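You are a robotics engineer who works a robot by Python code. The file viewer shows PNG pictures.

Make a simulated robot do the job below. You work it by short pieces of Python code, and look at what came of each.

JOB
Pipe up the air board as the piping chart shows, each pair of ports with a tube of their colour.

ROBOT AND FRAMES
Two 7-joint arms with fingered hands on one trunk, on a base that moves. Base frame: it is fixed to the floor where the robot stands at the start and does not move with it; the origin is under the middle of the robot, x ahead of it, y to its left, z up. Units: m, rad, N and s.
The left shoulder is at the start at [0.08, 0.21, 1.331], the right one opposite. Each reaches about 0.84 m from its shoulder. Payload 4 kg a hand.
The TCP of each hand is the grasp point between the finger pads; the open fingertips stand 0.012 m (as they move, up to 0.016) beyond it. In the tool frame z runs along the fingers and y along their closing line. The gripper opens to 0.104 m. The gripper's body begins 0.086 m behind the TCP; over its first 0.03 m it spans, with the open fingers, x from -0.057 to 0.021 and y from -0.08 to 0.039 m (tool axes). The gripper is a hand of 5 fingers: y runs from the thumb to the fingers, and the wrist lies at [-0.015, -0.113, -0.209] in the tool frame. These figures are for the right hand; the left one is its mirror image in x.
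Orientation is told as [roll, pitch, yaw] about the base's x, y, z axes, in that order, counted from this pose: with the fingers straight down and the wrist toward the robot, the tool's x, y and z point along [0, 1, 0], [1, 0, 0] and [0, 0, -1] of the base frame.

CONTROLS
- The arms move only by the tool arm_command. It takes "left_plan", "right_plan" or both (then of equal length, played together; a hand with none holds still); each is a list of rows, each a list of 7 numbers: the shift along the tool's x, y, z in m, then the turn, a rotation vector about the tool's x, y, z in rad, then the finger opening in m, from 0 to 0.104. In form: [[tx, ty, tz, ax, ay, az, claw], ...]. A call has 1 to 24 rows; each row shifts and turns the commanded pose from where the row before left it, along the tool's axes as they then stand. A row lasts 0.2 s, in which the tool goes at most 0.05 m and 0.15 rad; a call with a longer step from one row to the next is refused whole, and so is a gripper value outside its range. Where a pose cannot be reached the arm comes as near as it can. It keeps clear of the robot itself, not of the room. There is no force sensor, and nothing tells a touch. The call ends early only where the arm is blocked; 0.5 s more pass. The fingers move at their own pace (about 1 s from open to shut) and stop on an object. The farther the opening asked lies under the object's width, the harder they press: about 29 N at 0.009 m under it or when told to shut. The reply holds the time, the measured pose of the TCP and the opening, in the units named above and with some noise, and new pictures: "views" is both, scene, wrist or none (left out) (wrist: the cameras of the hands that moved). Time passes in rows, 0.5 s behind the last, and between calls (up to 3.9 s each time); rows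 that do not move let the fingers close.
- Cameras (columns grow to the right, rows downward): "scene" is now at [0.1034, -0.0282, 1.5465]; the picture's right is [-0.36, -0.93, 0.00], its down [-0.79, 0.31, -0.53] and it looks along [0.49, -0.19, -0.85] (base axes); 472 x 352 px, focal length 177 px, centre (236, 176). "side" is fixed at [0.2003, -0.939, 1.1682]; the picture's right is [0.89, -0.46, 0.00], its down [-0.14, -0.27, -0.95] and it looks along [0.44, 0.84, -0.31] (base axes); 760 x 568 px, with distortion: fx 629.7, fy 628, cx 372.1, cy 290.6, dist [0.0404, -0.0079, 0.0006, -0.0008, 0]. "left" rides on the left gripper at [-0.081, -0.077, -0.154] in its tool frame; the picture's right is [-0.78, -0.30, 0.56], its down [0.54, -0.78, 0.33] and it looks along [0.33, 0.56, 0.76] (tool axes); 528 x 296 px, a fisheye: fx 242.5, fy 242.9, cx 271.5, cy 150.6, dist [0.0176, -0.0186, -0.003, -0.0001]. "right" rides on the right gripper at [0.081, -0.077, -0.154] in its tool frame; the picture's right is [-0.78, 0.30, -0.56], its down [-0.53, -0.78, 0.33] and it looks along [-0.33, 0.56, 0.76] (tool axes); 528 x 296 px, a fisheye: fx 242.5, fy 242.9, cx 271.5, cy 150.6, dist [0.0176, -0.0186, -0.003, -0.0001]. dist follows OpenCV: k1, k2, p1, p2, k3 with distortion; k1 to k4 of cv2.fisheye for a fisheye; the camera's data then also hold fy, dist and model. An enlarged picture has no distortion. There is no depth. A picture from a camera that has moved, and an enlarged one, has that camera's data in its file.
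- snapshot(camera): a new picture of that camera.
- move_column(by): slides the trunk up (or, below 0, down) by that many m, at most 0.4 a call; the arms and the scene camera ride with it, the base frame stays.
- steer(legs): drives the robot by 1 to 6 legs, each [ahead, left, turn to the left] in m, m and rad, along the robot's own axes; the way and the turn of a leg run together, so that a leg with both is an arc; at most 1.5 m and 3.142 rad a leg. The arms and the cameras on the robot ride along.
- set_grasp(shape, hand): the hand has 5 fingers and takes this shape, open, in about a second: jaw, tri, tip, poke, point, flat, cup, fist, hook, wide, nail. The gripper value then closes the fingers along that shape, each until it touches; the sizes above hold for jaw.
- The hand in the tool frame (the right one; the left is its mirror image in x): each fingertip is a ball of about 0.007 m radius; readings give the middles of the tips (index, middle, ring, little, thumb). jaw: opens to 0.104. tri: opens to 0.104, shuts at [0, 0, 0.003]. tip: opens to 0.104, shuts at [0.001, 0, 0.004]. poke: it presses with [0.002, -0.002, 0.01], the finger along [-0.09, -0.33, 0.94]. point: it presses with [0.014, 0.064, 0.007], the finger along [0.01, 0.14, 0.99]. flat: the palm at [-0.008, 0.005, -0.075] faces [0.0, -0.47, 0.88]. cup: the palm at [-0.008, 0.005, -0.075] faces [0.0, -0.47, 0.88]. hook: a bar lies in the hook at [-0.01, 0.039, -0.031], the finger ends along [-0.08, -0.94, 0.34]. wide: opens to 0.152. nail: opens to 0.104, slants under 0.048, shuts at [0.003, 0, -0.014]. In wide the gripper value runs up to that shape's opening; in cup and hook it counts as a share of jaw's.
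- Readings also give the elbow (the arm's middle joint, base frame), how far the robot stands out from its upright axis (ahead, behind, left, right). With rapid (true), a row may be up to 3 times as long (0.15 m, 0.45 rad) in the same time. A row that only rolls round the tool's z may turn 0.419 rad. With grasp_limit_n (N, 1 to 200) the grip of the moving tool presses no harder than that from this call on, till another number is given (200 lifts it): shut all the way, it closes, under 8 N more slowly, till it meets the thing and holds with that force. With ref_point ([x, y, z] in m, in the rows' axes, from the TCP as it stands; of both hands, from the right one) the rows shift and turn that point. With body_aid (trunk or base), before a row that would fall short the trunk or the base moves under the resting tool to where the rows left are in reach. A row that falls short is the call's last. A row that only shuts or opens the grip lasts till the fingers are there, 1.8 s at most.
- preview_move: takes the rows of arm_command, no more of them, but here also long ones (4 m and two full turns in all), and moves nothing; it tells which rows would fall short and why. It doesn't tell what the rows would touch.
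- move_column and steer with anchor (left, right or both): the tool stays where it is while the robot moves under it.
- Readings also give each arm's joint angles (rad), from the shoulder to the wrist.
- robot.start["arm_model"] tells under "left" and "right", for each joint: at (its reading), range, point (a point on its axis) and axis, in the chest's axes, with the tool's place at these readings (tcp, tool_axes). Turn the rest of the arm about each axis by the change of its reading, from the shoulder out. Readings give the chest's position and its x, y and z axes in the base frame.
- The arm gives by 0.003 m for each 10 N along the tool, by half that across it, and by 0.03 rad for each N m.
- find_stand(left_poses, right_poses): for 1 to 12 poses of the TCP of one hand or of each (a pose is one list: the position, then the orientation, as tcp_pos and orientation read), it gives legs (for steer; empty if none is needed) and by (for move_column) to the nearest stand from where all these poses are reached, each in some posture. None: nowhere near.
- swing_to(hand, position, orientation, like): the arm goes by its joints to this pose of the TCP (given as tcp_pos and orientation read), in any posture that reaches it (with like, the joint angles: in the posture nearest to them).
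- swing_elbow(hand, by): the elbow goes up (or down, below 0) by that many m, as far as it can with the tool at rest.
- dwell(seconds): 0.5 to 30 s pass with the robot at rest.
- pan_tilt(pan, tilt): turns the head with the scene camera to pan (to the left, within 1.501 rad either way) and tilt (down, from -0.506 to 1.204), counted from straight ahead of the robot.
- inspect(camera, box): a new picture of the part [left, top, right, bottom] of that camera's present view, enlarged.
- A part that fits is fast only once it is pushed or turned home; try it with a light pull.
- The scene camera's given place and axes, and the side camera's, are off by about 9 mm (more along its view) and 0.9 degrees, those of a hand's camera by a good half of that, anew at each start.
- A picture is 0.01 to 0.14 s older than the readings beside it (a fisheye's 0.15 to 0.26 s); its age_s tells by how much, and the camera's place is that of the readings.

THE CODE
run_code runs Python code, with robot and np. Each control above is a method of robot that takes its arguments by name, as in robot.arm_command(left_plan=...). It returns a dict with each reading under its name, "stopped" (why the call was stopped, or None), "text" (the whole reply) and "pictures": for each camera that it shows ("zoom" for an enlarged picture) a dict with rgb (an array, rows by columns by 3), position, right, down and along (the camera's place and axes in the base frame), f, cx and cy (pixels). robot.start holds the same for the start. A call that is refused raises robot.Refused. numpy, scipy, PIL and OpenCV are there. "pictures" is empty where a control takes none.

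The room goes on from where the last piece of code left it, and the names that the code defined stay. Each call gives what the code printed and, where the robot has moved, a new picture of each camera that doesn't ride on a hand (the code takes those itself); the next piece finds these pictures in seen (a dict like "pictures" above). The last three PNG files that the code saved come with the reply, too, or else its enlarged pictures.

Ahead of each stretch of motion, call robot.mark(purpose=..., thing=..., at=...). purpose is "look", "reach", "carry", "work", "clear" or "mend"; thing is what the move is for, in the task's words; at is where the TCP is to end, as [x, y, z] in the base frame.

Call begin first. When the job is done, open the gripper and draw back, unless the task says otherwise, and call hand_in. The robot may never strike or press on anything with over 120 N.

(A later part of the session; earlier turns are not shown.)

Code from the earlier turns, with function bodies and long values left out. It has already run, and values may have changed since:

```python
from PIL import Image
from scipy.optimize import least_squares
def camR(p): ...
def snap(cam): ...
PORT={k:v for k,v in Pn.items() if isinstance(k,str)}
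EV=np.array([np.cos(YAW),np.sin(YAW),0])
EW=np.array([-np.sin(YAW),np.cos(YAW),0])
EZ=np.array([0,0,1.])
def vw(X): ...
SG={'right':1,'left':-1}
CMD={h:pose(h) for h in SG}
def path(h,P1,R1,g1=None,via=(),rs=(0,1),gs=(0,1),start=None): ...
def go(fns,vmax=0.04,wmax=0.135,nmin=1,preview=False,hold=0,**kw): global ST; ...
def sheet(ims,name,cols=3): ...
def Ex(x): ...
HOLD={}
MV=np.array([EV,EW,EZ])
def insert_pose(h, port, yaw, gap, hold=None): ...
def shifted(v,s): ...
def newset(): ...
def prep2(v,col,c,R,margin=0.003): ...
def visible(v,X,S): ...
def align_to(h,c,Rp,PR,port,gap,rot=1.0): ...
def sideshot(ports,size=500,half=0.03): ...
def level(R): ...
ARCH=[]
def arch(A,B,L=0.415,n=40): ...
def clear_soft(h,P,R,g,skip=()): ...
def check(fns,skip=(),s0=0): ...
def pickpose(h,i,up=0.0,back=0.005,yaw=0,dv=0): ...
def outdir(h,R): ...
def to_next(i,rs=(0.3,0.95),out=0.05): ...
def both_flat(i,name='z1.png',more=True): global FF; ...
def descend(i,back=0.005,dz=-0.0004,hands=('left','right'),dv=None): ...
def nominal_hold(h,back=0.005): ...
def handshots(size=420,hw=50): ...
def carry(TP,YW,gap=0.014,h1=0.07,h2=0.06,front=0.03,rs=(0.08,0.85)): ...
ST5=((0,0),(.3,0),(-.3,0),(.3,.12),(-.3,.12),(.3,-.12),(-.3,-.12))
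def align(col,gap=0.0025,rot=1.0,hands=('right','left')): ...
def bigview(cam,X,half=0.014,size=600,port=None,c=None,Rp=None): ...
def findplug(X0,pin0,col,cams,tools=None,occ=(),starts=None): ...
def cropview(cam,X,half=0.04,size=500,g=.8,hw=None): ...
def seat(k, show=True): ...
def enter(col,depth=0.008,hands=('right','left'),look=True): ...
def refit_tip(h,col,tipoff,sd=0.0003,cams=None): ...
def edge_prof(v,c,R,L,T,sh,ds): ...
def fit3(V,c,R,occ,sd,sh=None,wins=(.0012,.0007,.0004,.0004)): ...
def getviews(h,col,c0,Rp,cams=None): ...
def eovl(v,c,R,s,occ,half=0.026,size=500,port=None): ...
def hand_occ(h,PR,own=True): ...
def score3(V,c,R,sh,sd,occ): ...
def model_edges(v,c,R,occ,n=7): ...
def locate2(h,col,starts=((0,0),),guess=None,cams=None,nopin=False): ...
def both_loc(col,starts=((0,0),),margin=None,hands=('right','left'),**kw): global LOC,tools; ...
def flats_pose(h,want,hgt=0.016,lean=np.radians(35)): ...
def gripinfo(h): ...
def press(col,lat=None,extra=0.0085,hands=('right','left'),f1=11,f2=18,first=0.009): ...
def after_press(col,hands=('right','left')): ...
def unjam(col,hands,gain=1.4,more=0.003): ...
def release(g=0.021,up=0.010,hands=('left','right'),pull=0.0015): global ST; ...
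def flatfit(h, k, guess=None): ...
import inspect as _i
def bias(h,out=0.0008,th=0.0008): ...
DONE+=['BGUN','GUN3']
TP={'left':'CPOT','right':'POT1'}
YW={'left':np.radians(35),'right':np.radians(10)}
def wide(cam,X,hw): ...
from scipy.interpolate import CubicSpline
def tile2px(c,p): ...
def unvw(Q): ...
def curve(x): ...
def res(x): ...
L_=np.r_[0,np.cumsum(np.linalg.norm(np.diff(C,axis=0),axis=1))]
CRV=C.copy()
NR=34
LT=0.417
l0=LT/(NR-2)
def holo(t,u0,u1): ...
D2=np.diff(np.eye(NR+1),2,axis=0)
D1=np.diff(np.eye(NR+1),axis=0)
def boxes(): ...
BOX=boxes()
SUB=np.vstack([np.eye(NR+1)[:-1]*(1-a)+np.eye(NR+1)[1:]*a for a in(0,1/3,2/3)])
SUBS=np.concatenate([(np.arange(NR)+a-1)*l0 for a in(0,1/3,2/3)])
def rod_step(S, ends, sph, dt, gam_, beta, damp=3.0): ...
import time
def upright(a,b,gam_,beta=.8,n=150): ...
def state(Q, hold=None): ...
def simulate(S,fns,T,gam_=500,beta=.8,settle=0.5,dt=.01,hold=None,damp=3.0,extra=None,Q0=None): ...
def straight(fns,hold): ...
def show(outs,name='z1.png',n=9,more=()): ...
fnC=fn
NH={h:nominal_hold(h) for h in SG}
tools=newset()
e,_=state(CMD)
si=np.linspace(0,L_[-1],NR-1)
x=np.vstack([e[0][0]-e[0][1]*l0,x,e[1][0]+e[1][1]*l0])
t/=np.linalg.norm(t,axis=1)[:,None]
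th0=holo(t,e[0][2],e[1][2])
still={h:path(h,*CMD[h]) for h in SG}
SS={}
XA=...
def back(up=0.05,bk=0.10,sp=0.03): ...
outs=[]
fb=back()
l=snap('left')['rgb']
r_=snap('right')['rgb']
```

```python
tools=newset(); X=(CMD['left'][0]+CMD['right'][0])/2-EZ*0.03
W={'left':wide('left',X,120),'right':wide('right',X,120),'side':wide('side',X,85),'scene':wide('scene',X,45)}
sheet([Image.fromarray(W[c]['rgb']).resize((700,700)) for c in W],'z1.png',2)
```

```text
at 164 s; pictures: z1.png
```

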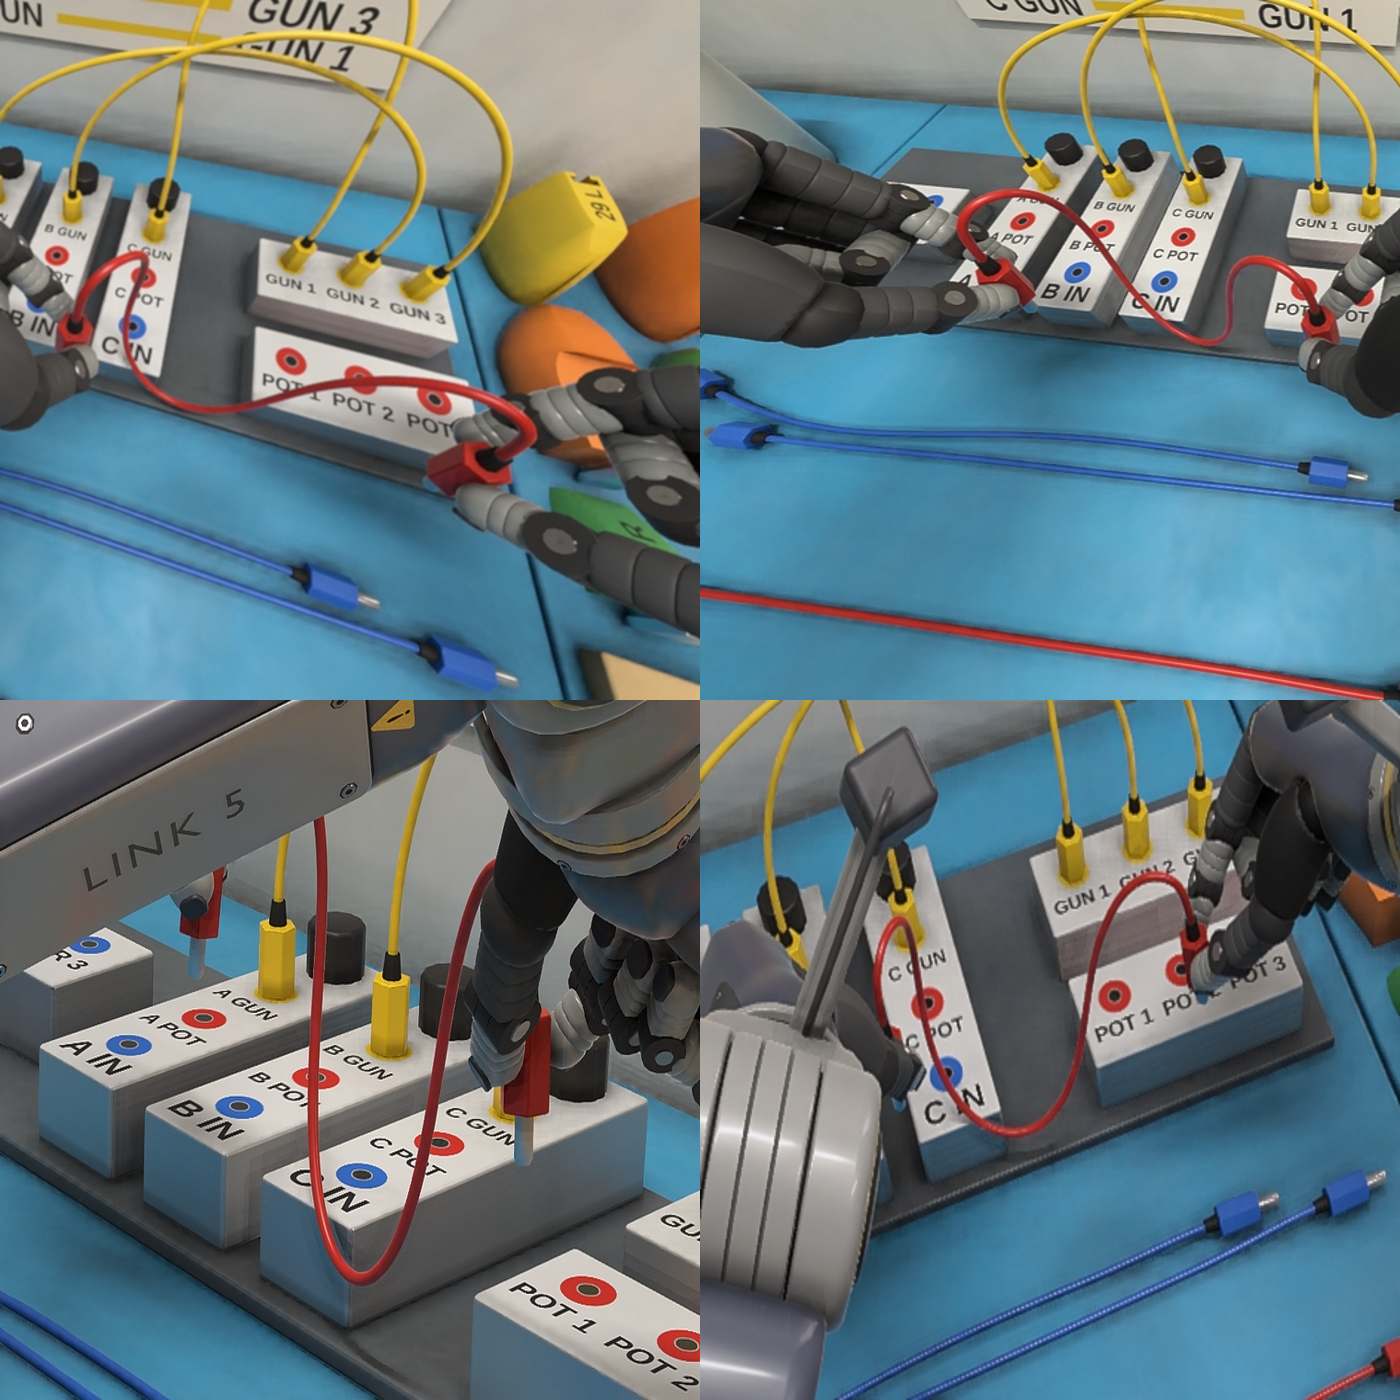

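```python
PLN={'left':[[(77,312),(85,288),(105,268),(135,256),(147,262),(133,300),(127,340),(135,375),(165,402),(205,410),(260,400),(330,386),(400,381),(460,388),(510,405),(530,430),(520,452)]],
'right':[[(278,256),(264,230),(272,205),(305,194),(345,198),(385,225),(420,272),(460,320),(495,342),(520,337),(530,310),(533,275),(552,259),(585,270),(610,300)]],
'side':[[(320,122),(321,200),(316,320),(314,430),(322,520),(340,565),(362,579),(390,557),(415,490),(436,380),(452,270),(470,200),(490,168)]],
'scene':[[(186,320),(179,280),(185,235),(198,219),(212,245),(222,310),(240,370),(275,420),(315,434),(355,410),(378,360),(388,290),(402,225),(430,185),(460,177),(484,195),(492,215)]]}
for v in W.values(): v['Rc']=camR(v)
e,_=state(tools); A0=unvw(e[0][0]); B0=unvw(e[1][0]); a,b=vw(A0),vw(B0); m=(a+b)/2
init=np.array([a,a+[.003,-.005,.025],a+[.015,-.03,.03],a+[.02,-.045,0],a+[.018,-.05,-.035],a+[.01,-.055,-.07],m+[0,.012,-.10],m+[0,-.018,-.095],b+[.01,.055,-.06],b+[.01,.055,-.025],b+[.01,.05,.01],b+[.008,.03,.03],b+[0,.005,.024],b])
s=least_squares(res,init[1:-1].ravel(),loss='soft_l1',x_scale=.003); C=curve(s.x)
L_=np.r_[0,np.cumsum(np.linalg.norm(np.diff(C,axis=0),axis=1))]; print('length',L_[-1],'cost',s.cost)
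for j in range(0,400,21): print(round(L_[j],3),np.round((C[j]-a)*1000))
CRV2=C.copy(); si=np.linspace(0,L_[-1],NR-1); x=np.c_[[np.interp(si,L_,C[:,k]) for k in range(3)]].T
x=np.vstack([e[0][0]-e[0][1]*l0,x,e[1][0]+e[1][1]*l0]); t=np.diff(x,axis=0); t/=np.linalg.norm(t,axis=1)[:,None]; th0=holo(t,e[0][2],e[1][2]); print('twist',th0)
for h in SG: CMD[h]=tools[h]
still={h:path(h,*CMD[h]) for h in SG}; X2=x.copy()
for g_ in(500,900,1400,2000):
  for be in(.3,.8,1.5,4):
    S1,o=simulate(dict(x=x.copy(),v=0*x,th=th0),still,0.2,g_,be,settle=1.5,damp=15,dt=.02); print(g_,be,'th %.2f'%S1['th'],'rms mm %.1f'%(np.sqrt(((S1['x']-x)**2).sum(1).mean())*1000),'mid',np.round((S1['x'][NR//2]-x[NR//2])*1000))
```

```text
length 0.42173388169952064 cost 31.832642210244625
0.0 [0. 0. 0.]
0.025 [ 5. -4. 24.]
0.041 [ 16. -14.  27.]
0.06 [ 27. -22.  15.]
0.082 [ 33. -23.  -7.]
0.106 [ 36. -22. -30.]
0.128 [ 35. -21. -52.]
0.15 [ 34. -23. -74.]
0.173 [ 29. -29. -95.]
0.195 [  22.  -42. -111.]
0.217 [  15.  -62. -115.]
0.238 [  13.  -80. -105.]
0.261 [ 13. -92. -85.]
0.284 [ 13. -99. -63.]
0.307 [  10. -104.  -41.]
0.33 [   8. -109.  -19.]
0.353 [   6. -117.    3.]
0.376 [   1. -131.   20.]
0.394 [  -6. -147.   22.]
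0.422 [ -10. -157.   -2.]
twist 1.1959367208684664
500 0.3 th -0.62 rms mm 161.7 mid [-10. -22. 281.]
500 0.8 th -0.59 rms mm 161.7 mid [-10. -22. 281.]
500 1.5 th -0.55 rms mm 161.7 mid [ -9. -22. 281.]
500 4 th -0.45 rms mm 161.6 mid [ -6. -21. 281.]
900 0.3 th -0.59 rms mm 155.3 mid [ 37. -25. 268.]
900 0.8 th -0.56 rms mm 155.1 mid [ 38. -24. 268.]
900 1.5 th -0.51 rms mm 154.6 mid [ 41. -23. 266.]
900 4 th -0.38 rms mm 152.1 mid [ 51. -18. 260.]
1400 0.3 th -0.43 rms mm 115.7 mid [118. -28. 160.]
1400 0.8 th -0.34 rms mm 115.1 mid [118. -24. 159.]
1400 1.5 th -0.27 rms mm 114.4 mid [118. -22. 158.]
1400 4 th -0.15 rms mm 113.2 mid [118. -18. 156.]
2000 0.3 th -0.20 rms mm 86.3 mid [112. -23.  92.]
2000 0.8 th -0.14 rms mm 85.9 mid [112. -21.  92.]
2000 1.5 th -0.09 rms mm 85.6 mid [112. -20.  91.]
2000 4 th -0.04 rms mm 85.3 mid [112. -18.  91.]
at 164 s; pictures: none, as the robot has not moved
```

```python
def frames(t,u0):
    U=np.empty_like(t); u=u0.copy(); U[0]=u
    for i in range(1,len(t)):
        a,b=t[i-1],t[i]; u=u-(a+b)*((b@u)/(1+a@b)); U[i]=u
    return U
MU=[0.0]; KF=8.
def rod_step(S,ends,sph,dt,gam_,beta,damp=3.0):
    xo=S['x']; m=gam_/9.81*l0; xp=xo+S['v']*dt*np.exp(-damp*dt); mu=MU[0]
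    x=xp.copy(); (a,ta,ua),(b,tb,ub)=ends; x[0]=a-ta*l0; x[1]=a; x[-2]=b; x[-1]=b+tb*l0; fr=slice(6,3*(NR-1)); ks=3e2/l0**3; kc=30/l0**3
    for it in range(5):
        e=np.diff(x,axis=0); n=np.linalg.norm(e,axis=1); t=e/n[:,None]; c=np.clip((t[:-1]*t[1:]).sum(1),-.999,1-1e-12); ph=np.arccos(c); cr=np.cross(t[:-1],t[1:]); kv=cr*(ph/np.sin(ph)/l0)[:,None]; kv[[0,-1]]*=2
        U=frames(t,ua); th=np.arctan2(np.cross(U[-1],ub)@t[-1],U[-1]@ub); th+=2*np.pi*np.round((S['th']-th)/(2*np.pi))
        tm=t[:-1]+t[1:]; tm/=np.linalg.norm(tm,axis=1)[:,None]; u=U[:-1]+U[1:]; u-=tm*(u*tm).sum(1)[:,None]; u/=np.linalg.norm(u,axis=1)[:,None]; w=np.cross(tm,u); an=th*(np.arange(NR-1)+.5)/(NR-1)
        d1=u*np.cos(an)[:,None]+w*np.sin(an)[:,None]; d2=np.cross(tm,d1); k=np.c_[(kv*d1).sum(1),(kv*d2).sum(1)]
        if 'kp' not in S: S['kp']=k.copy()
        tr=KF*(k-S['kp']); f=np.minimum(1,mu/np.maximum(np.linalg.norm(tr,axis=1),1e-9)); mf=tr*f[:,None]; M=kv+d1*mf[:,:1]+d2*mf[:,1:]
        # twisting moment from the balance of each edge about its own axis
        q=(M[:-1]*t[1:-1]).sum(1)-(M[1:]*t[1:-1]).sum(1); T=np.r_[0,np.cumsum(q)]; T+=beta*th/LT-T.mean(); M=M+tm*T[:,None]
        ge=np.zeros_like(e); ge[1:]+=np.cross(M,t[1:])/n[1:,None]; ge[:-1]-=np.cross(M,t[:-1])/n[:-1,None]
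        ge+=ks*(n-l0)[:,None]*t; g=D1.T@ge; g[:,2]+=gam_*l0; g+=m/dt**2*(x-xp)
        J=(D1[:,:,None]*t[:,None,:]).reshape(NR,-1); wj=1.2+KF*f; wj[[0,-1]]*=2; H=np.kron(D2.T@(wj[:,None]*D2)/l0**3,np.eye(3))+ks*J.T@J+np.eye(3*NR+3)*m/dt**2
        P=SUB@x; Ns=[];Ds=[];Is=[]
        d=P[:,None]-sph[None,:,:3]; r=np.linalg.norm(d,axis=2); pen=sph[None,:,3]+.002-r; pen[(SUBS<.016)|(SUBS>LT-.016)]=-1; j=pen.argmax(1); i=np.where(pen.max(1)>0)[0]
        Ns+=list(d[i,j[i]]/r[i,j[i],None]); Ds+=list(pen[i,j[i]]); Is+=list(i); hit=j[i]
        for lo,hi in BOX:
            q=np.clip(P,lo,hi); d=P-q; r=np.linalg.norm(d,axis=1)
            for i in np.where(r<.002)[0]:
                if r[i]>1e-9: Ns.append(d[i]/r[i]); Ds.append(.002-r[i])
                else: o=np.r_[P[i]-lo,hi-P[i]]; a_=o.argmin(); Ns.append(np.eye(3)[a_%3]*(1 if a_>2 else -1)); Ds.append(.002+o[a_])
                Is.append(i)
        if Is:
            Jc=(SUB[Is][:,:,None]*np.array(Ns)[:,None,:]).reshape(len(Is),-1); g=g-(kc*Jc.T@np.array(Ds)).reshape(-1,3); H=H+kc*Jc.T@Jc
        dx=np.linalg.solve(H[fr,fr],-g.ravel()[fr]); dx*=min(1,.003/np.abs(dx).max()); x.reshape(-1)[fr]+=dx
    S['kp']=k-mf/KF; S['v']=(x-xo)/dt; S['x']=x; S['th']=th; S['hit']=hit; return S
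t0=time.time()
for mu in(0,2,4,8):
  for g_,be in((600,.8),(1200,.8)):
    MU[0]=mu; S1,o=simulate(dict(x=X2.copy(),v=0*X2,th=th0),still,0.2,g_,be,settle=1.5,damp=15,dt=.02); print(mu,g_,be,'th %.2f'%S1['th'],'rms mm %.1f'%(np.sqrt(((S1['x']-X2)**2).sum(1).mean())*1000),'mid',np.round((S1['x'][NR//2]-X2[NR//2])*1000),round(time.time()-t0))
```

```text
0 600 0.8 th -0.59 rms mm 161.4 mid [ -7. -22. 280.] 2
0 1200 0.8 th -0.43 rms mm 130.0 mid [106. -25. 199.] 3
2 600 0.8 th -0.46 rms mm 151.9 mid [ 53. -19. 260.] 5
2 1200 0.8 th -0.11 rms mm 115.3 mid [118. -16. 162.] 7
4 600 0.8 th -0.28 rms mm 141.1 mid [ 86. -14. 232.] 8
4 1200 0.8 th 0.07 rms mm 104.7 mid [121. -15. 137.] 10
8 600 0.8 th 2.82 rms mm 53.1 mid [76. -7. 52.] 11
8 1200 0.8 th 2.64 rms mm 50.2 mid [76. -5. 45.] 12
at 164 s; pictures: none, as the robot has not moved
```

```python
def spread(span,pitch=0.0,up=0.0,dv=0.0):
    f={}; mid=(CMD['left'][0]+CMD['right'][0])/2; e,_=state(CMD); d=(span-abs(e[0][0][1]-e[1][0][1]))/2
    for h in SG:
        P,R=CMD[h]; f[h]=path(h,P-EW*SG[h]*d+EZ*up+EV*dv,Ex(EW*pitch)@R)
    return f
t0=time.time()
for mu in(10,14,20):
  MU[0]=mu; S2,o=simulate(dict(x=X2.copy(),v=0*X2,th=th0),still,0.2,700,.8,settle=.8,damp=15,dt=.02); print('mu',mu,'rms mm %.1f'%(np.sqrt(((S2['x']-X2)**2).sum(1).mean())*1000))
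  for span in(.24,.28,.32):
    S1,o=simulate(S2,spread(span),None,700,.8,settle=.7,damp=10,dt=.02); xm=S1['x'][NR//2]-(S1['x'][1]+S1['x'][-2])/2
    print('  ',span,'mid',np.round(xm*1000),'kmax %.0f'%max(np.linalg.norm(np.diff(q[2],2,axis=0),axis=1)[[1,-2]].max()/l0**2 for q in o),round(time.time()-t0))
```

```text
mu 10 rms mm 56.3
   0.24 mid [117.   6.   3.] kmax 30 2
   0.28 mid [104.   5.  33.] kmax 30 3
   0.32 mid [77.  4. 51.] kmax 30 5
mu 14 rms mm 34.4
   0.24 mid [ 99.   6. -44.] kmax 31 7
   0.28 mid [99.  4. -9.] kmax 31 8
   0.32 mid [82.  3. 23.] kmax 31 9
mu 20 rms mm 20.6
   0.24 mid [ 80.   7. -65.] kmax 31 11
   0.28 mid [ 86.   4. -35.] kmax 31 12
   0.32 mid [78.  2.  1.] kmax 31 13
at 164 s; pictures: none, as the robot has not moved
```

```python
from scipy.ndimage import gaussian_filter1d
def eqfit(C,lab,trim=0.02):
    L=np.r_[0,np.cumsum(np.linalg.norm(np.diff(C,axis=0),axis=1))]; s=np.arange(0,L[-1],.002); X=np.c_[[np.interp(s,L,C[:,k]) for k in range(3)]].T
    d1=gaussian_filter1d(X,3,axis=0,order=1,mode='nearest')/.002; d2=np.gradient(d1,.002,axis=0); t=d1/np.linalg.norm(d1,axis=1)[:,None]; kb=np.cross(d1,d2)/np.linalg.norm(d1,axis=1)[:,None]**3
    X=X-X.mean(0); G=np.cumsum(np.cross(t,np.outer(s,EZ)),0)*.002; A=[];b=[];ii=np.where((s>trim)&(s<L[-1]-trim))[0][::3]
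    sk=lambda v:np.array([[0,-v[2],v[1]],[v[2],0,-v[0]],[-v[1],v[0],0]])
    for i in ii: A.append(np.c_[np.eye(3),-sk(X[i]),-t[i],-G[i]]); b.append(kb[i])
    A=np.vstack(A); b=np.concatenate(b); p=np.linalg.lstsq(A,b,rcond=None)[0]; r=(b-A@p).reshape(-1,3)
    print(lab,'T %.1f gamma %.0f F'%(p[6],p[7]),p[3:6].round(0),'rms',r.std().round(1),'of',b.std().round(1))
    for i,q in list(zip(ii,r))[::4]: print('   ',round(s[i],3),kb[i].round(0),q.round(0))
eqfit(CRV2,'hanging')
MU[0]=0; S1,o=simulate(dict(x=X2.copy(),v=0*X2,th=th0),still,0.2,1400,.8,settle=1.5,damp=15,dt=.02); eqfit(CubicSpline(np.arange(NR-1),S1['x'][1:-1])(np.linspace(0,NR-2,400)),'model',); print(.8*S1['th']/LT)
```

```text
hanging T -0.6 gamma 9435 F [   32.   198. -2144.] rms 6.3 of 16.9
    0.022 [37. 42.  0.] [-8. -9. -7.]
    0.046 [32. 37.  5.] [11. 15.  3.]
    0.07 [12. 14.  3.] [5. 9. 3.]
    0.094 [1. 6. 0.] [-2.  6.  2.]
    0.118 [-4.  2.  0.] [-3.  3.  1.]
    0.142 [-7.  5. -0.] [-1.  5.  1.]
    0.166 [-13.   8.   1.] [-0.  5.  1.]
    0.19 [-27.   8.   7.] [-6.  1.  6.]
    0.214 [-34.   9.  10.] [-7. -0.  7.]
    0.238 [-22.   4.   3.] [ 2. -6.  1.]
    0.262 [-10.  -2.  -1.] [  8. -11.  -3.]
    0.286 [-3. -3. -1.] [  8. -10.  -3.]
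    0.31 [0. 1. 0.] [ 3. -4. -2.]
    0.334 [ 7. -1.  0.] [-1. -3. -2.]
    0.358 [16. -7. -1.] [-9. -5. -4.]
    0.382 [ 49. -21.  -2.] [-3. -8. -5.]
model T -0.7 gamma 1381 F [  -5.  116. -277.] rms 0.1 of 7.4
    0.022 [-2. 19. -0.] [ 0.  0. -0.]
    0.046 [ 1. 16. -2.] [ 0.  0. -0.]
    0.07 [ 2. 11. -5.] [ 0. -0.  0.]
    0.094 [ 2.  7. -8.] [ 0. -0.  0.]
    0.118 [  1.   4. -10.] [ 0. -0.  0.]
    0.142 [ -0.   2. -13.] [-0. -0.  0.]
    0.166 [ -2.   1. -14.] [-0. -0.  0.]
    0.19 [ -3.   1. -15.] [-0. -0.  0.]
    0.214 [ -4.   1. -15.] [-0.  0. -0.]
    0.238 [ -3.   0. -14.] [-0.  0. -0.]
    0.262 [ -2.  -1. -12.] [-0.  0. -0.]
    0.286 [  0.  -2. -10.] [-0.  0. -0.]
    0.31 [ 1. -5. -7.] [ 0.  0. -0.]
    0.334 [ 2. -9. -4.] [0. 0. 0.]
    0.358 [  2. -14.  -2.] [0. 0. 0.]
    0.382 [  0. -19.   0.] [ 0. -0.  0.]
-0.6584939835257825
at 164 s; pictures: none, as the robot has not moved
```

```python
src=_i.getsource(rod_step)
src=src.replace("        if Is:\n","""        for i,nv,dd in list(zip(Is,Ns,Ds))[len(hit):]:
            Pt=np.eye(3)-np.outer(nv,nv); sl=Pt@(SUB[i]@(x-xo)); kk=FRC[0]*kc*dd/max(np.linalg.norm(sl),2e-5); g=g+np.outer(SUB[i],kk*sl); nz=np.nonzero(SUB[i])[0]; a0,a1=3*nz[0],3*nz[-1]+3; H[a0:a1,a0:a1]+=np.kron(np.outer(SUB[i][nz],SUB[i][nz]),kk*Pt)
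        if Is:
""").replace("ks=3e2/l0**3; kc=30/l0**3","ks=3e2*(1+KF)/l0**3; kc=3*(1+KF)/l0**3")
FRC=[0.8]; exec(src)
def setmat(h,ky,g0,b0=.8):
    global KF
    KF=1/h-1; MU[0]=ky*KF; return g0/h,b0/h
def dist2(x,C): return np.sqrt((np.linalg.norm(x[1:-1,None]-C[None],axis=2).min(1)**2).mean())*1000
t0=time.time(); RES={}
for h_,ky,g0 in[(.1,6,700),(.1,12,700),(.3,6,700),(.3,12,1200),(.1,12,1200),(.03,12,700)]:
    g_,be=setmat(h_,ky,g0); S1,o=simulate(straight(fnC,NH),fnC,None,g_,be,hold=NH,dt=.02,damp=4); S2,o2=simulate(S1,fb,1.0,g_,be,dt=.02,damp=4,settle=.7); RES[h_,ky,g0]=(S2,o+o2)
    print(h_,ky,g0,'hooked %.0f hanging %.0f'%(dist2(S1['x'],CRV),dist2(S2['x'],CRV2)),round(time.time()-t0))
show([RES[k][1] for k in list(RES)[:3]],more=[CRV,CRV2],n=8); show([RES[k][1] for k in list(RES)[3:]],name='z2.png',more=[CRV,CRV2],n=8)
```

```text
span 0.4174029725681093
0.1 6 700 hooked 32 hanging 54 5
span 0.4174029725681093
0.1 12 700 hooked 33 hanging 51 11
span 0.4174029725681093
0.3 6 700 hooked 25 hanging 40 16
span 0.4174029725681093
0.3 12 1200 hooked 28 hanging 42 21
span 0.4174029725681093
0.1 12 1200 hooked 37 hanging 51 27
span 0.4174029725681093
0.03 12 700 hooked 39 hanging 69 32
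at 164 s; pictures: z1.png, z2.png
```

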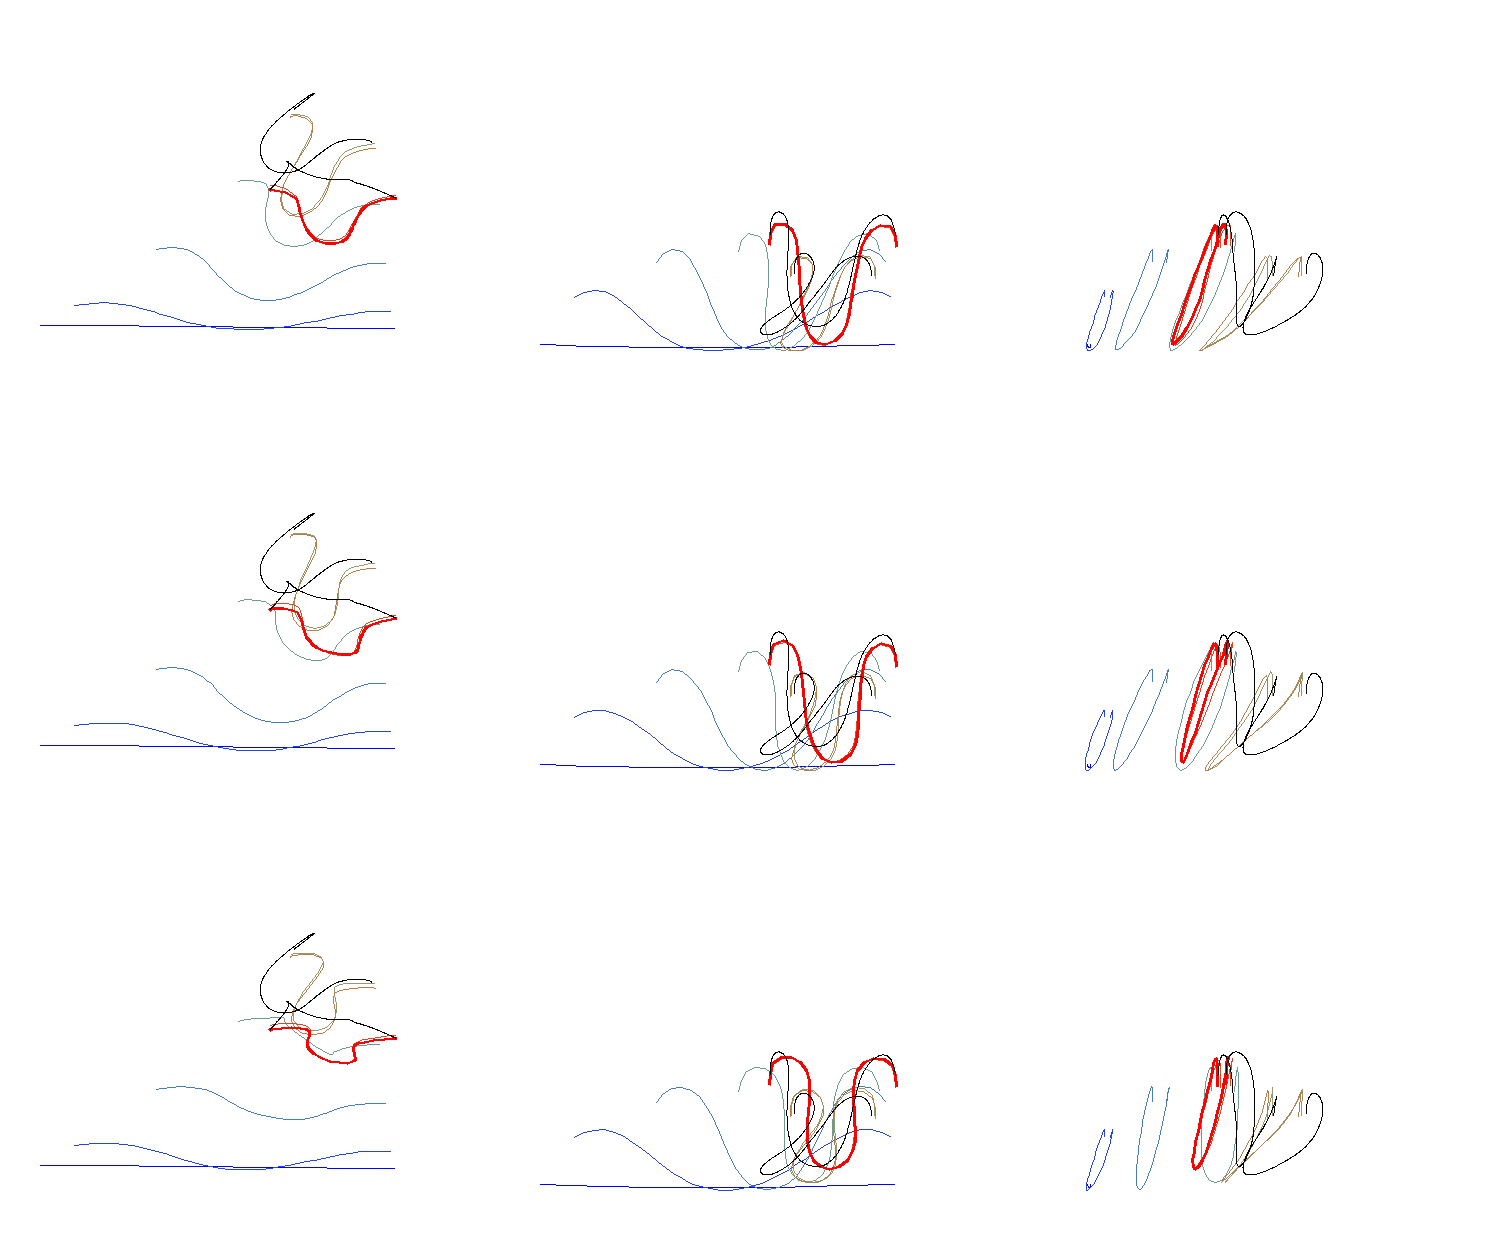

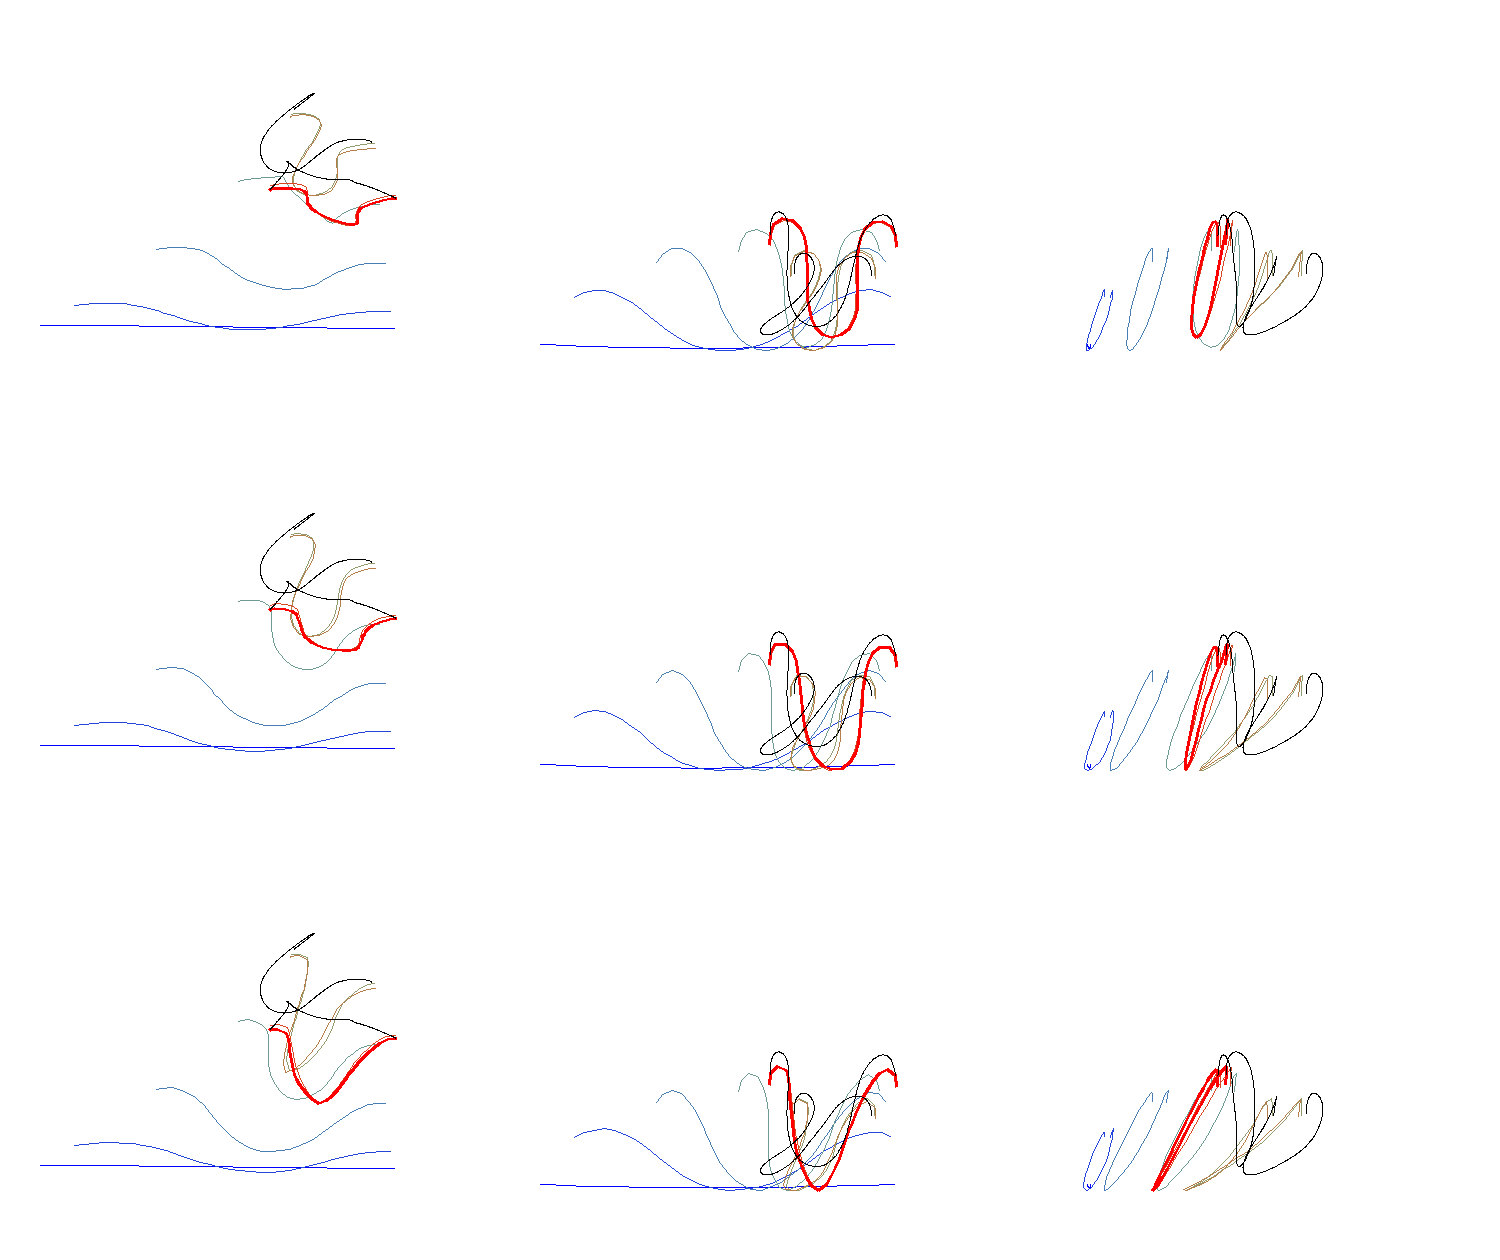

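```python
def with_cmd(Q,f,*a,**k):
    old=dict(CMD); oh=dict(HOLD)
    try:
        CMD.update(Q); r=f(*a,**k)
    finally: CMD.update(old); HOLD.update(oh)
    return r
fn6=with_cmd({h:pickpose(h,6) for h in SG},carry,{'left':'BGUN','right':'GUN3'},{'left':np.radians(68),'right':np.radians(15)},rs=(0.0,0.72))
mid=lambda S:np.round((S['x'][NR//2]-(S['x'][1]+S['x'][-2])/2)*1000)
import io,contextlib
def strt(f,hold):
    with contextlib.redirect_stdout(io.StringIO()): return straight(f,hold)
t0=time.time()
for h_,ky,g0 in[(.5,6,700),(.5,12,700),(.5,20,700),(.7,10,700),(.3,20,700),(.7,10,1400),(.5,20,1400),(.9,10,2500)]:
    g_,be=setmat(h_,ky,g0); S1,o=simulate(strt(fnC,NH),fnC,None,g_,be,hold=NH,dt=.02,damp=4); S2,o2=simulate(S1,fb,1.0,g_,be,dt=.02,damp=4,settle=.7); RES[h_,ky,g0]=(S2,o+o2)
    S6,o=simulate(strt(fn6,NH),fn6,None,g_,be,hold=NH,dt=.02,damp=4)
    print(h_,ky,g0,'hooked %.0f hanging %.0f'%(dist2(S1['x'],CRV),dist2(S2['x'],CRV2)),mid(S1),mid(S2),'tube 6',mid(S6),round(time.time()-t0))
```

```text
0.5 6 700 hooked 31 hanging 64 [-77.  54. -49.] [-75.   8. -82.] tube 6 [103.   8.  79.] 8
0.5 12 700 hooked 44 hanging 37 [ 64.  -4. -79.] [ 86.   8. -75.] tube 6 [ 23.   2. 135.] 15
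0.5 20 700 hooked 94 hanging 88 [ 29.  -6. 171.] [ 42.  -1. 162.] tube 6 [ -4.   0. 136.] 23
0.7 10 700 hooked 90 hanging 85 [100. -21. 137.] [107.  -3. 123.] tube 6 [ 16.   1. 136.] 31
0.3 20 700 hooked 94 hanging 88 [ 49.  -9. 167.] [ 63.  -1. 156.] tube 6 [ -3.   0. 136.] 40
0.7 10 1400 hooked 41 hanging 68 [ 35.   2. -88.] [137.   2. -34.] tube 6 [116.   8.  15.] 49
0.5 20 1400 hooked 30 hanging 23 [-34.  46. -51.] [  40.   14. -106.] tube 6 [114.   7.  43.] 58
0.9 10 2500 hooked 62 hanging 87 [-123.    4.  -56.] [-116.    2.  -59.] tube 6 [ 93.   8. -49.] 65
at 164 s; pictures: none, as the robot has not moved
```

```python
t0=time.time()
for h_,ky,g0 in[(.4,15,900),(.3,17,900),(.3,22,1200),(.2,20,900)]:
    g_,be=setmat(h_,ky,g0); S1,o=simulate(strt(fnC,NH),fnC,None,g_,be,hold=NH,dt=.02,damp=4); S2,o2=simulate(S1,fb,1.0,g_,be,dt=.02,damp=4,settle=.7); RES[h_,ky,g0]=(S2,o+o2)
    S6,o=simulate(strt(fn6,NH),fn6,None,g_,be,hold=NH,dt=.02,damp=4)
    print(h_,ky,g0,'hooked %.0f hanging %.0f'%(dist2(S1['x'],CRV),dist2(S2['x'],CRV2)),mid(S1),mid(S2),'tube 6',mid(S6),round(time.time()-t0))
for key in[(.5,12,700),(.5,20,1400),(.4,15,900),(.3,17,900)]:
    g_,be=setmat(*key)
    print(key,[(sp,mid(simulate(RES[key][0],spread(sp),None,g_,be,settle=.6,damp=4,dt=.02)[0]).tolist()) for sp in(.26,.32,.36)],round(time.time()-t0))
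```

```text
0.4 15 900 hooked 34 hanging 47 [-82.  56. -49.] [ -39.    8. -105.] tube 6 [ 67.   4. 118.] 7
0.3 17 900 hooked 35 hanging 47 [-87.  56. -51.] [ -41.    9. -112.] tube 6 [ 57.   4. 123.] 15
0.3 22 1200 hooked 31 hanging 23 [-54.  70. -47.] [  26.   32. -106.] tube 6 [101.   5.  78.] 23
0.2 20 900 hooked 38 hanging 46 [-96.  62. -50.] [ -40.   11. -121.] tube 6 [ 16.   1. 135.] 31
(0.5, 12, 700) [(0.26, [89.0, 3.0, -40.0]), (0.32, [71.0, 1.0, -5.0]), (0.36, [40.0, 0.0, 14.0])] 33
(0.5, 20, 1400) [(0.26, [57.0, 4.0, -84.0]), (0.32, [45.0, 2.0, -55.0]), (0.36, [28.0, 1.0, -24.0])] 36
(0.4, 15, 900) [(0.26, [-34.0, 4.0, -88.0]), (0.32, [-27.0, 2.0, -57.0]), (0.36, [-16.0, 2.0, -23.0])] 39
(0.3, 17, 900) [(0.26, [-36.0, 5.0, -93.0]), (0.32, [-28.0, 3.0, -63.0]), (0.36, [-18.0, 2.0, -30.0])] 41
at 164 s; pictures: none, as the robot has not moved
```

```python
HOLD['left']=(HOLD['left'][0],HOLD['left'][1])
def bring(hi=0.10,over=0.008,gap=0.012):
    f={}
    for h in SG:
        P,R=insert_pose(h,TP[h],YW[h],gap); P0_=CMD[h][0]; o=-EW*SG[h]
        f[h]=path(h,P,R,via=[P0_+EZ*0.035+EV*0.02,P+EZ*hi+o*0.015+EV*over*0,P+EZ*hi*.95+EV*over*2+o*0.005,P+EZ*hi*.4+EV*over],rs=(0,.6))
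    return f
f3=bring(); check(f3); go(f3,preview=True); outs=[]; t0=time.time()
for s_ in np.linspace(0,1,6): print([vw(f3[h](s_)[0]) for h in('left','right')])
def down(f,dz):
    return {h:path(h,f[h](1.)[0]-EZ*dz,f[h](1.)[1],start=f[h](1.)[:2]) for h in SG}
for key in[(.5,12,700),(.5,20,1400),(.3,22,1200)]:
    g_,be=setmat(*key); S3,o=simulate(RES[key][0],f3,None,g_,be,settle=.5,damp=4,dt=.02,extra=XA); S4,o2=simulate(S3,down(f3,0.025),1.0,g_,be,settle=.3,damp=4,dt=.02,extra=XA); outs.append(o+o2)
    far=(SUBS>.06)&(SUBS<LT-.06); P=(SUB@S4['x'])[far]
    print(key,mid(S3),mid(S4),{k:round(np.hypot(*(P[P[:,2]<.83]-vw(PORT[k]))[:,:2].T).min()*1000) for k in('CPOT','POT1','CIN','POT2')},set().union(*[q[4] for q in o+o2]),round(time.time()-t0))
rect=[np.array([[lo[0],lo[1],hi[2]],[hi[0],lo[1],hi[2]],[hi[0],hi[1],hi[2]],[lo[0],hi[1],hi[2]],[lo[0],lo[1],hi[2]]]) for lo,hi in BOX[:6]]
show(outs,more=rect,n=7)
```

```text
hands apart 0.072 s=1.00 {'right': '0.0343 POT s=1.00 / 0.0344 arch2 s=0.70', 'left': '0.0233 CGUN s=1.00 / 0.0150 arch2 s=0.80'}
6 rows: every row is in reach
left fingertips at the last pose, as now bent (base frame): [[0.825, -0.191, 0.844], [0.782, -0.171, 0.885], [0.769, -0.159, 0.88], [0.759, -0.152, 0.877], [0.805, -0.209, 0.844]]
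right fingertips at the last pose, as now bent (base frame): [[0.81, -0.311, 0.842], [0.793, -0.354, 0.882], [0.79, -0.372, 0.879], [0.788, -0.384, 0.876], [0.784, -0.311, 0.845]]
[array([ 0.6795, -0.2831,  0.8969]), array([ 0.6725, -0.4498,  0.8946])]
[array([ 0.7146, -0.2869,  0.9235]), array([ 0.7005, -0.4462,  0.9217])]
[array([ 0.7546, -0.2948,  0.9318]), array([ 0.7297, -0.4386,  0.9309])]
[array([ 0.779 , -0.3028,  0.9195]), array([ 0.7474, -0.4308,  0.919 ])]
[array([ 0.7845, -0.3083,  0.8877]), array([ 0.7507, -0.4253,  0.8874])]
[array([ 0.7785, -0.3103,  0.8461]), array([ 0.7445, -0.4233,  0.8459])]
(0.5, 12, 700) [ 78.  -8. -75.] [ 79. -10. -67.] {'CPOT': 43, 'POT1': 63, 'CIN': 52, 'POT2': 103} {248, 246, 247} 5
(0.5, 20, 1400) [ 36.  11. -94.] [ 36.  11. -70.] {'CPOT': 33, 'POT1': 75, 'CIN': 27, 'POT2': 117} set() 9
(0.3, 22, 1200) [ 25.  16. -95.] [ 26.  16. -69.] {'CPOT': 33, 'POT1': 76, 'CIN': 26, 'POT2': 117} set() 13
at 164 s; pictures: scene, side, z1.png
```

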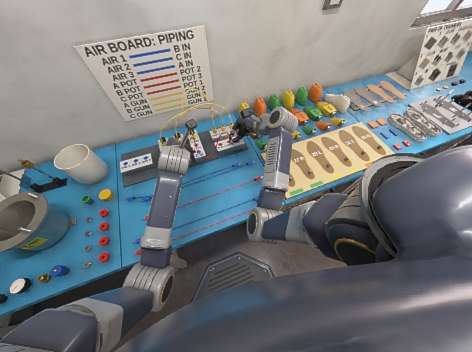

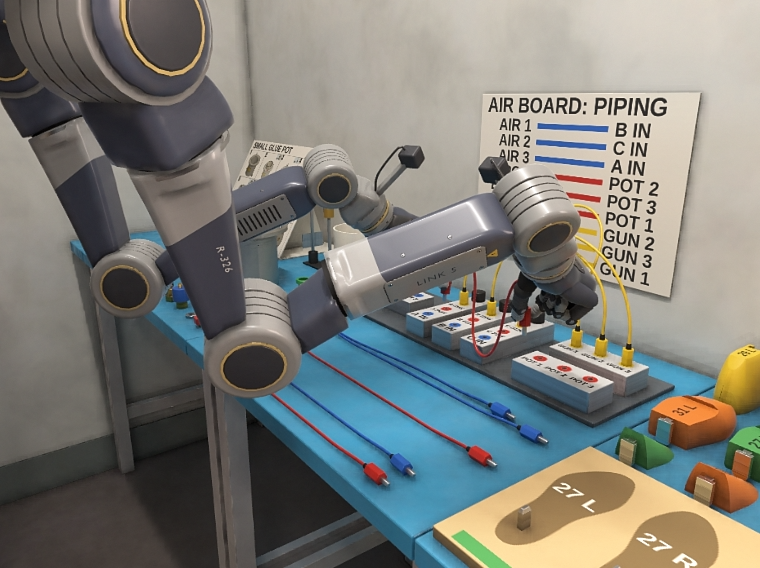

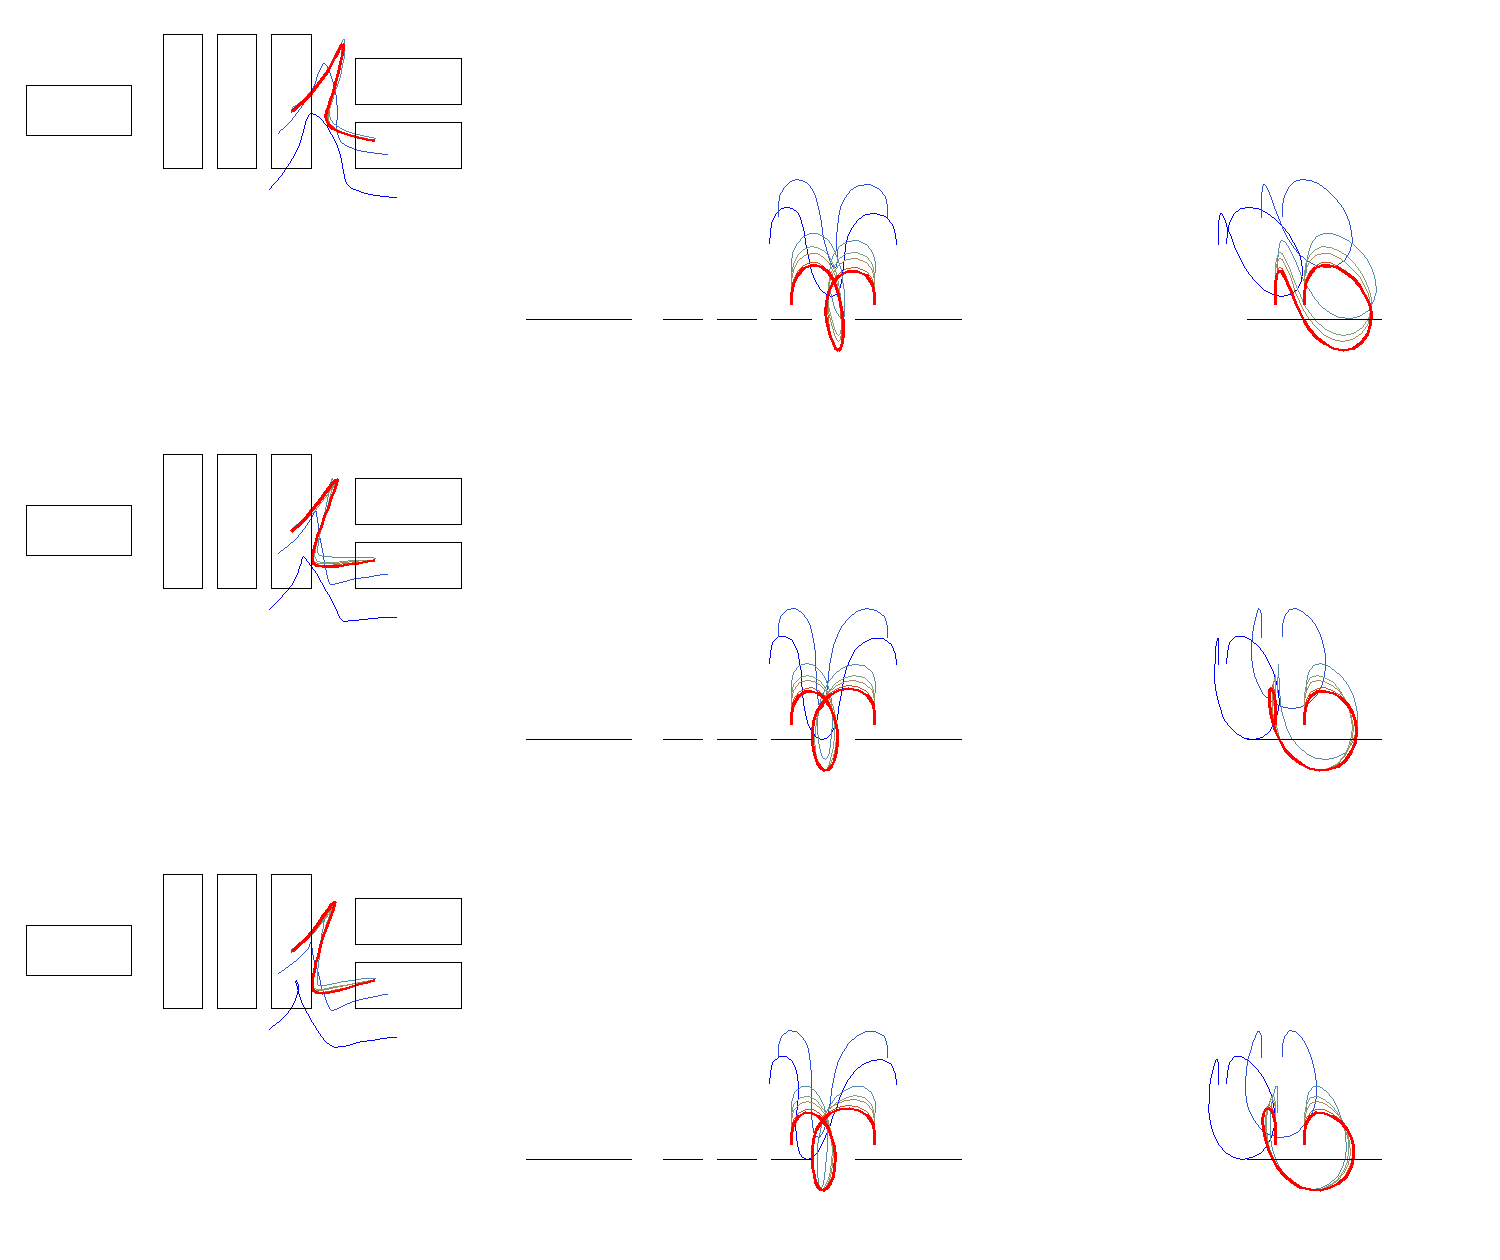

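```python
def bring(hi=0.105,over=0.006,gap=0.018,rt=0.014):
    f={}
    for h in SG:
        P,R=insert_pose(h,TP[h],YW[h],gap); P0_=CMD[h][0]; o=-EW*SG[h]
        f[h]=path(h,P,R,via=[P0_+EZ*0.04+EV*0.015-EW*rt*.5,P+EZ*hi+o*0.012-EW*rt*1.2,P+EZ*hi*.9+EV*over*2+o*0.004-EW*rt*1.2,P+EZ*hi*.3+EV*over-EW*rt*.8],rs=(0,.6))
    return f
f3=bring(); check(f3)
robot.mark(purpose="carry",thing="red tube to C POT and POT 1",at=[float(q) for q in f3['left'](1.)[0]])
go(f3,vmax=0.03,hold=1); both_loc('r',ST5)
l=snap('left')['rgb']; r_=snap('right')['rgb']
Image.fromarray(np.vstack([l,r_])).resize((1056,1184),Image.BICUBIC).save('z3.png')
```

```text
hands apart 0.072 s=1.00 {'right': '0.0403 POT s=1.00 / 0.0355 arch2 s=0.73', 'left': '0.0257 CGUN s=1.00 / 0.0162 arch0 s=0.75'}
right 9 rows; at [ 0.7456 -0.4228  0.853 ] err mm [1.1 0.5 1.1] rot [ 0.     0.003 -0.004] open 0.0049 q [-0.307, 0.62, 0.806, 1.23, 0.328, -1.199, -0.141]
left 9 rows; at [ 0.7795 -0.3087  0.8514] err mm [ 1.   1.6 -0.7] rot [0.003 0.002 0.002] open 0.0065 q [-0.454, 0.614, -0.059, 1.047, -0.457, -0.841, 1.51]
right score 0.80 centre [-0.9 -0.7  9.3] tip [-17.8  -0.3  28.2] pivot 41.8 skew 0.9 roll -2 | world axis [-0.011 -0.049 -0.999]
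   POT1 tip offset mm [ 1.   0.1 19.2] ['right', 'left', 'side', 'scene'] [[-0.1, 0.2], [-0.3, -0.1], [0.0, 0.0], [0.1, -0.1]]
left score 0.83 centre [ 2.8 -2.2  8.6] tip [19.1 -2.5 28.1] pivot 39.8 skew -0.8 roll 13 | world axis [ 0.013  0.037 -0.999]
   CPOT tip offset mm [-0.3  2.3 17.1] ['left', 'right', 'side'] [[-0.0, -0.0], [0.2, -0.0], [-0.0, -0.0]]
at 167 s; pictures: scene, side, z1.png, z3.png
```

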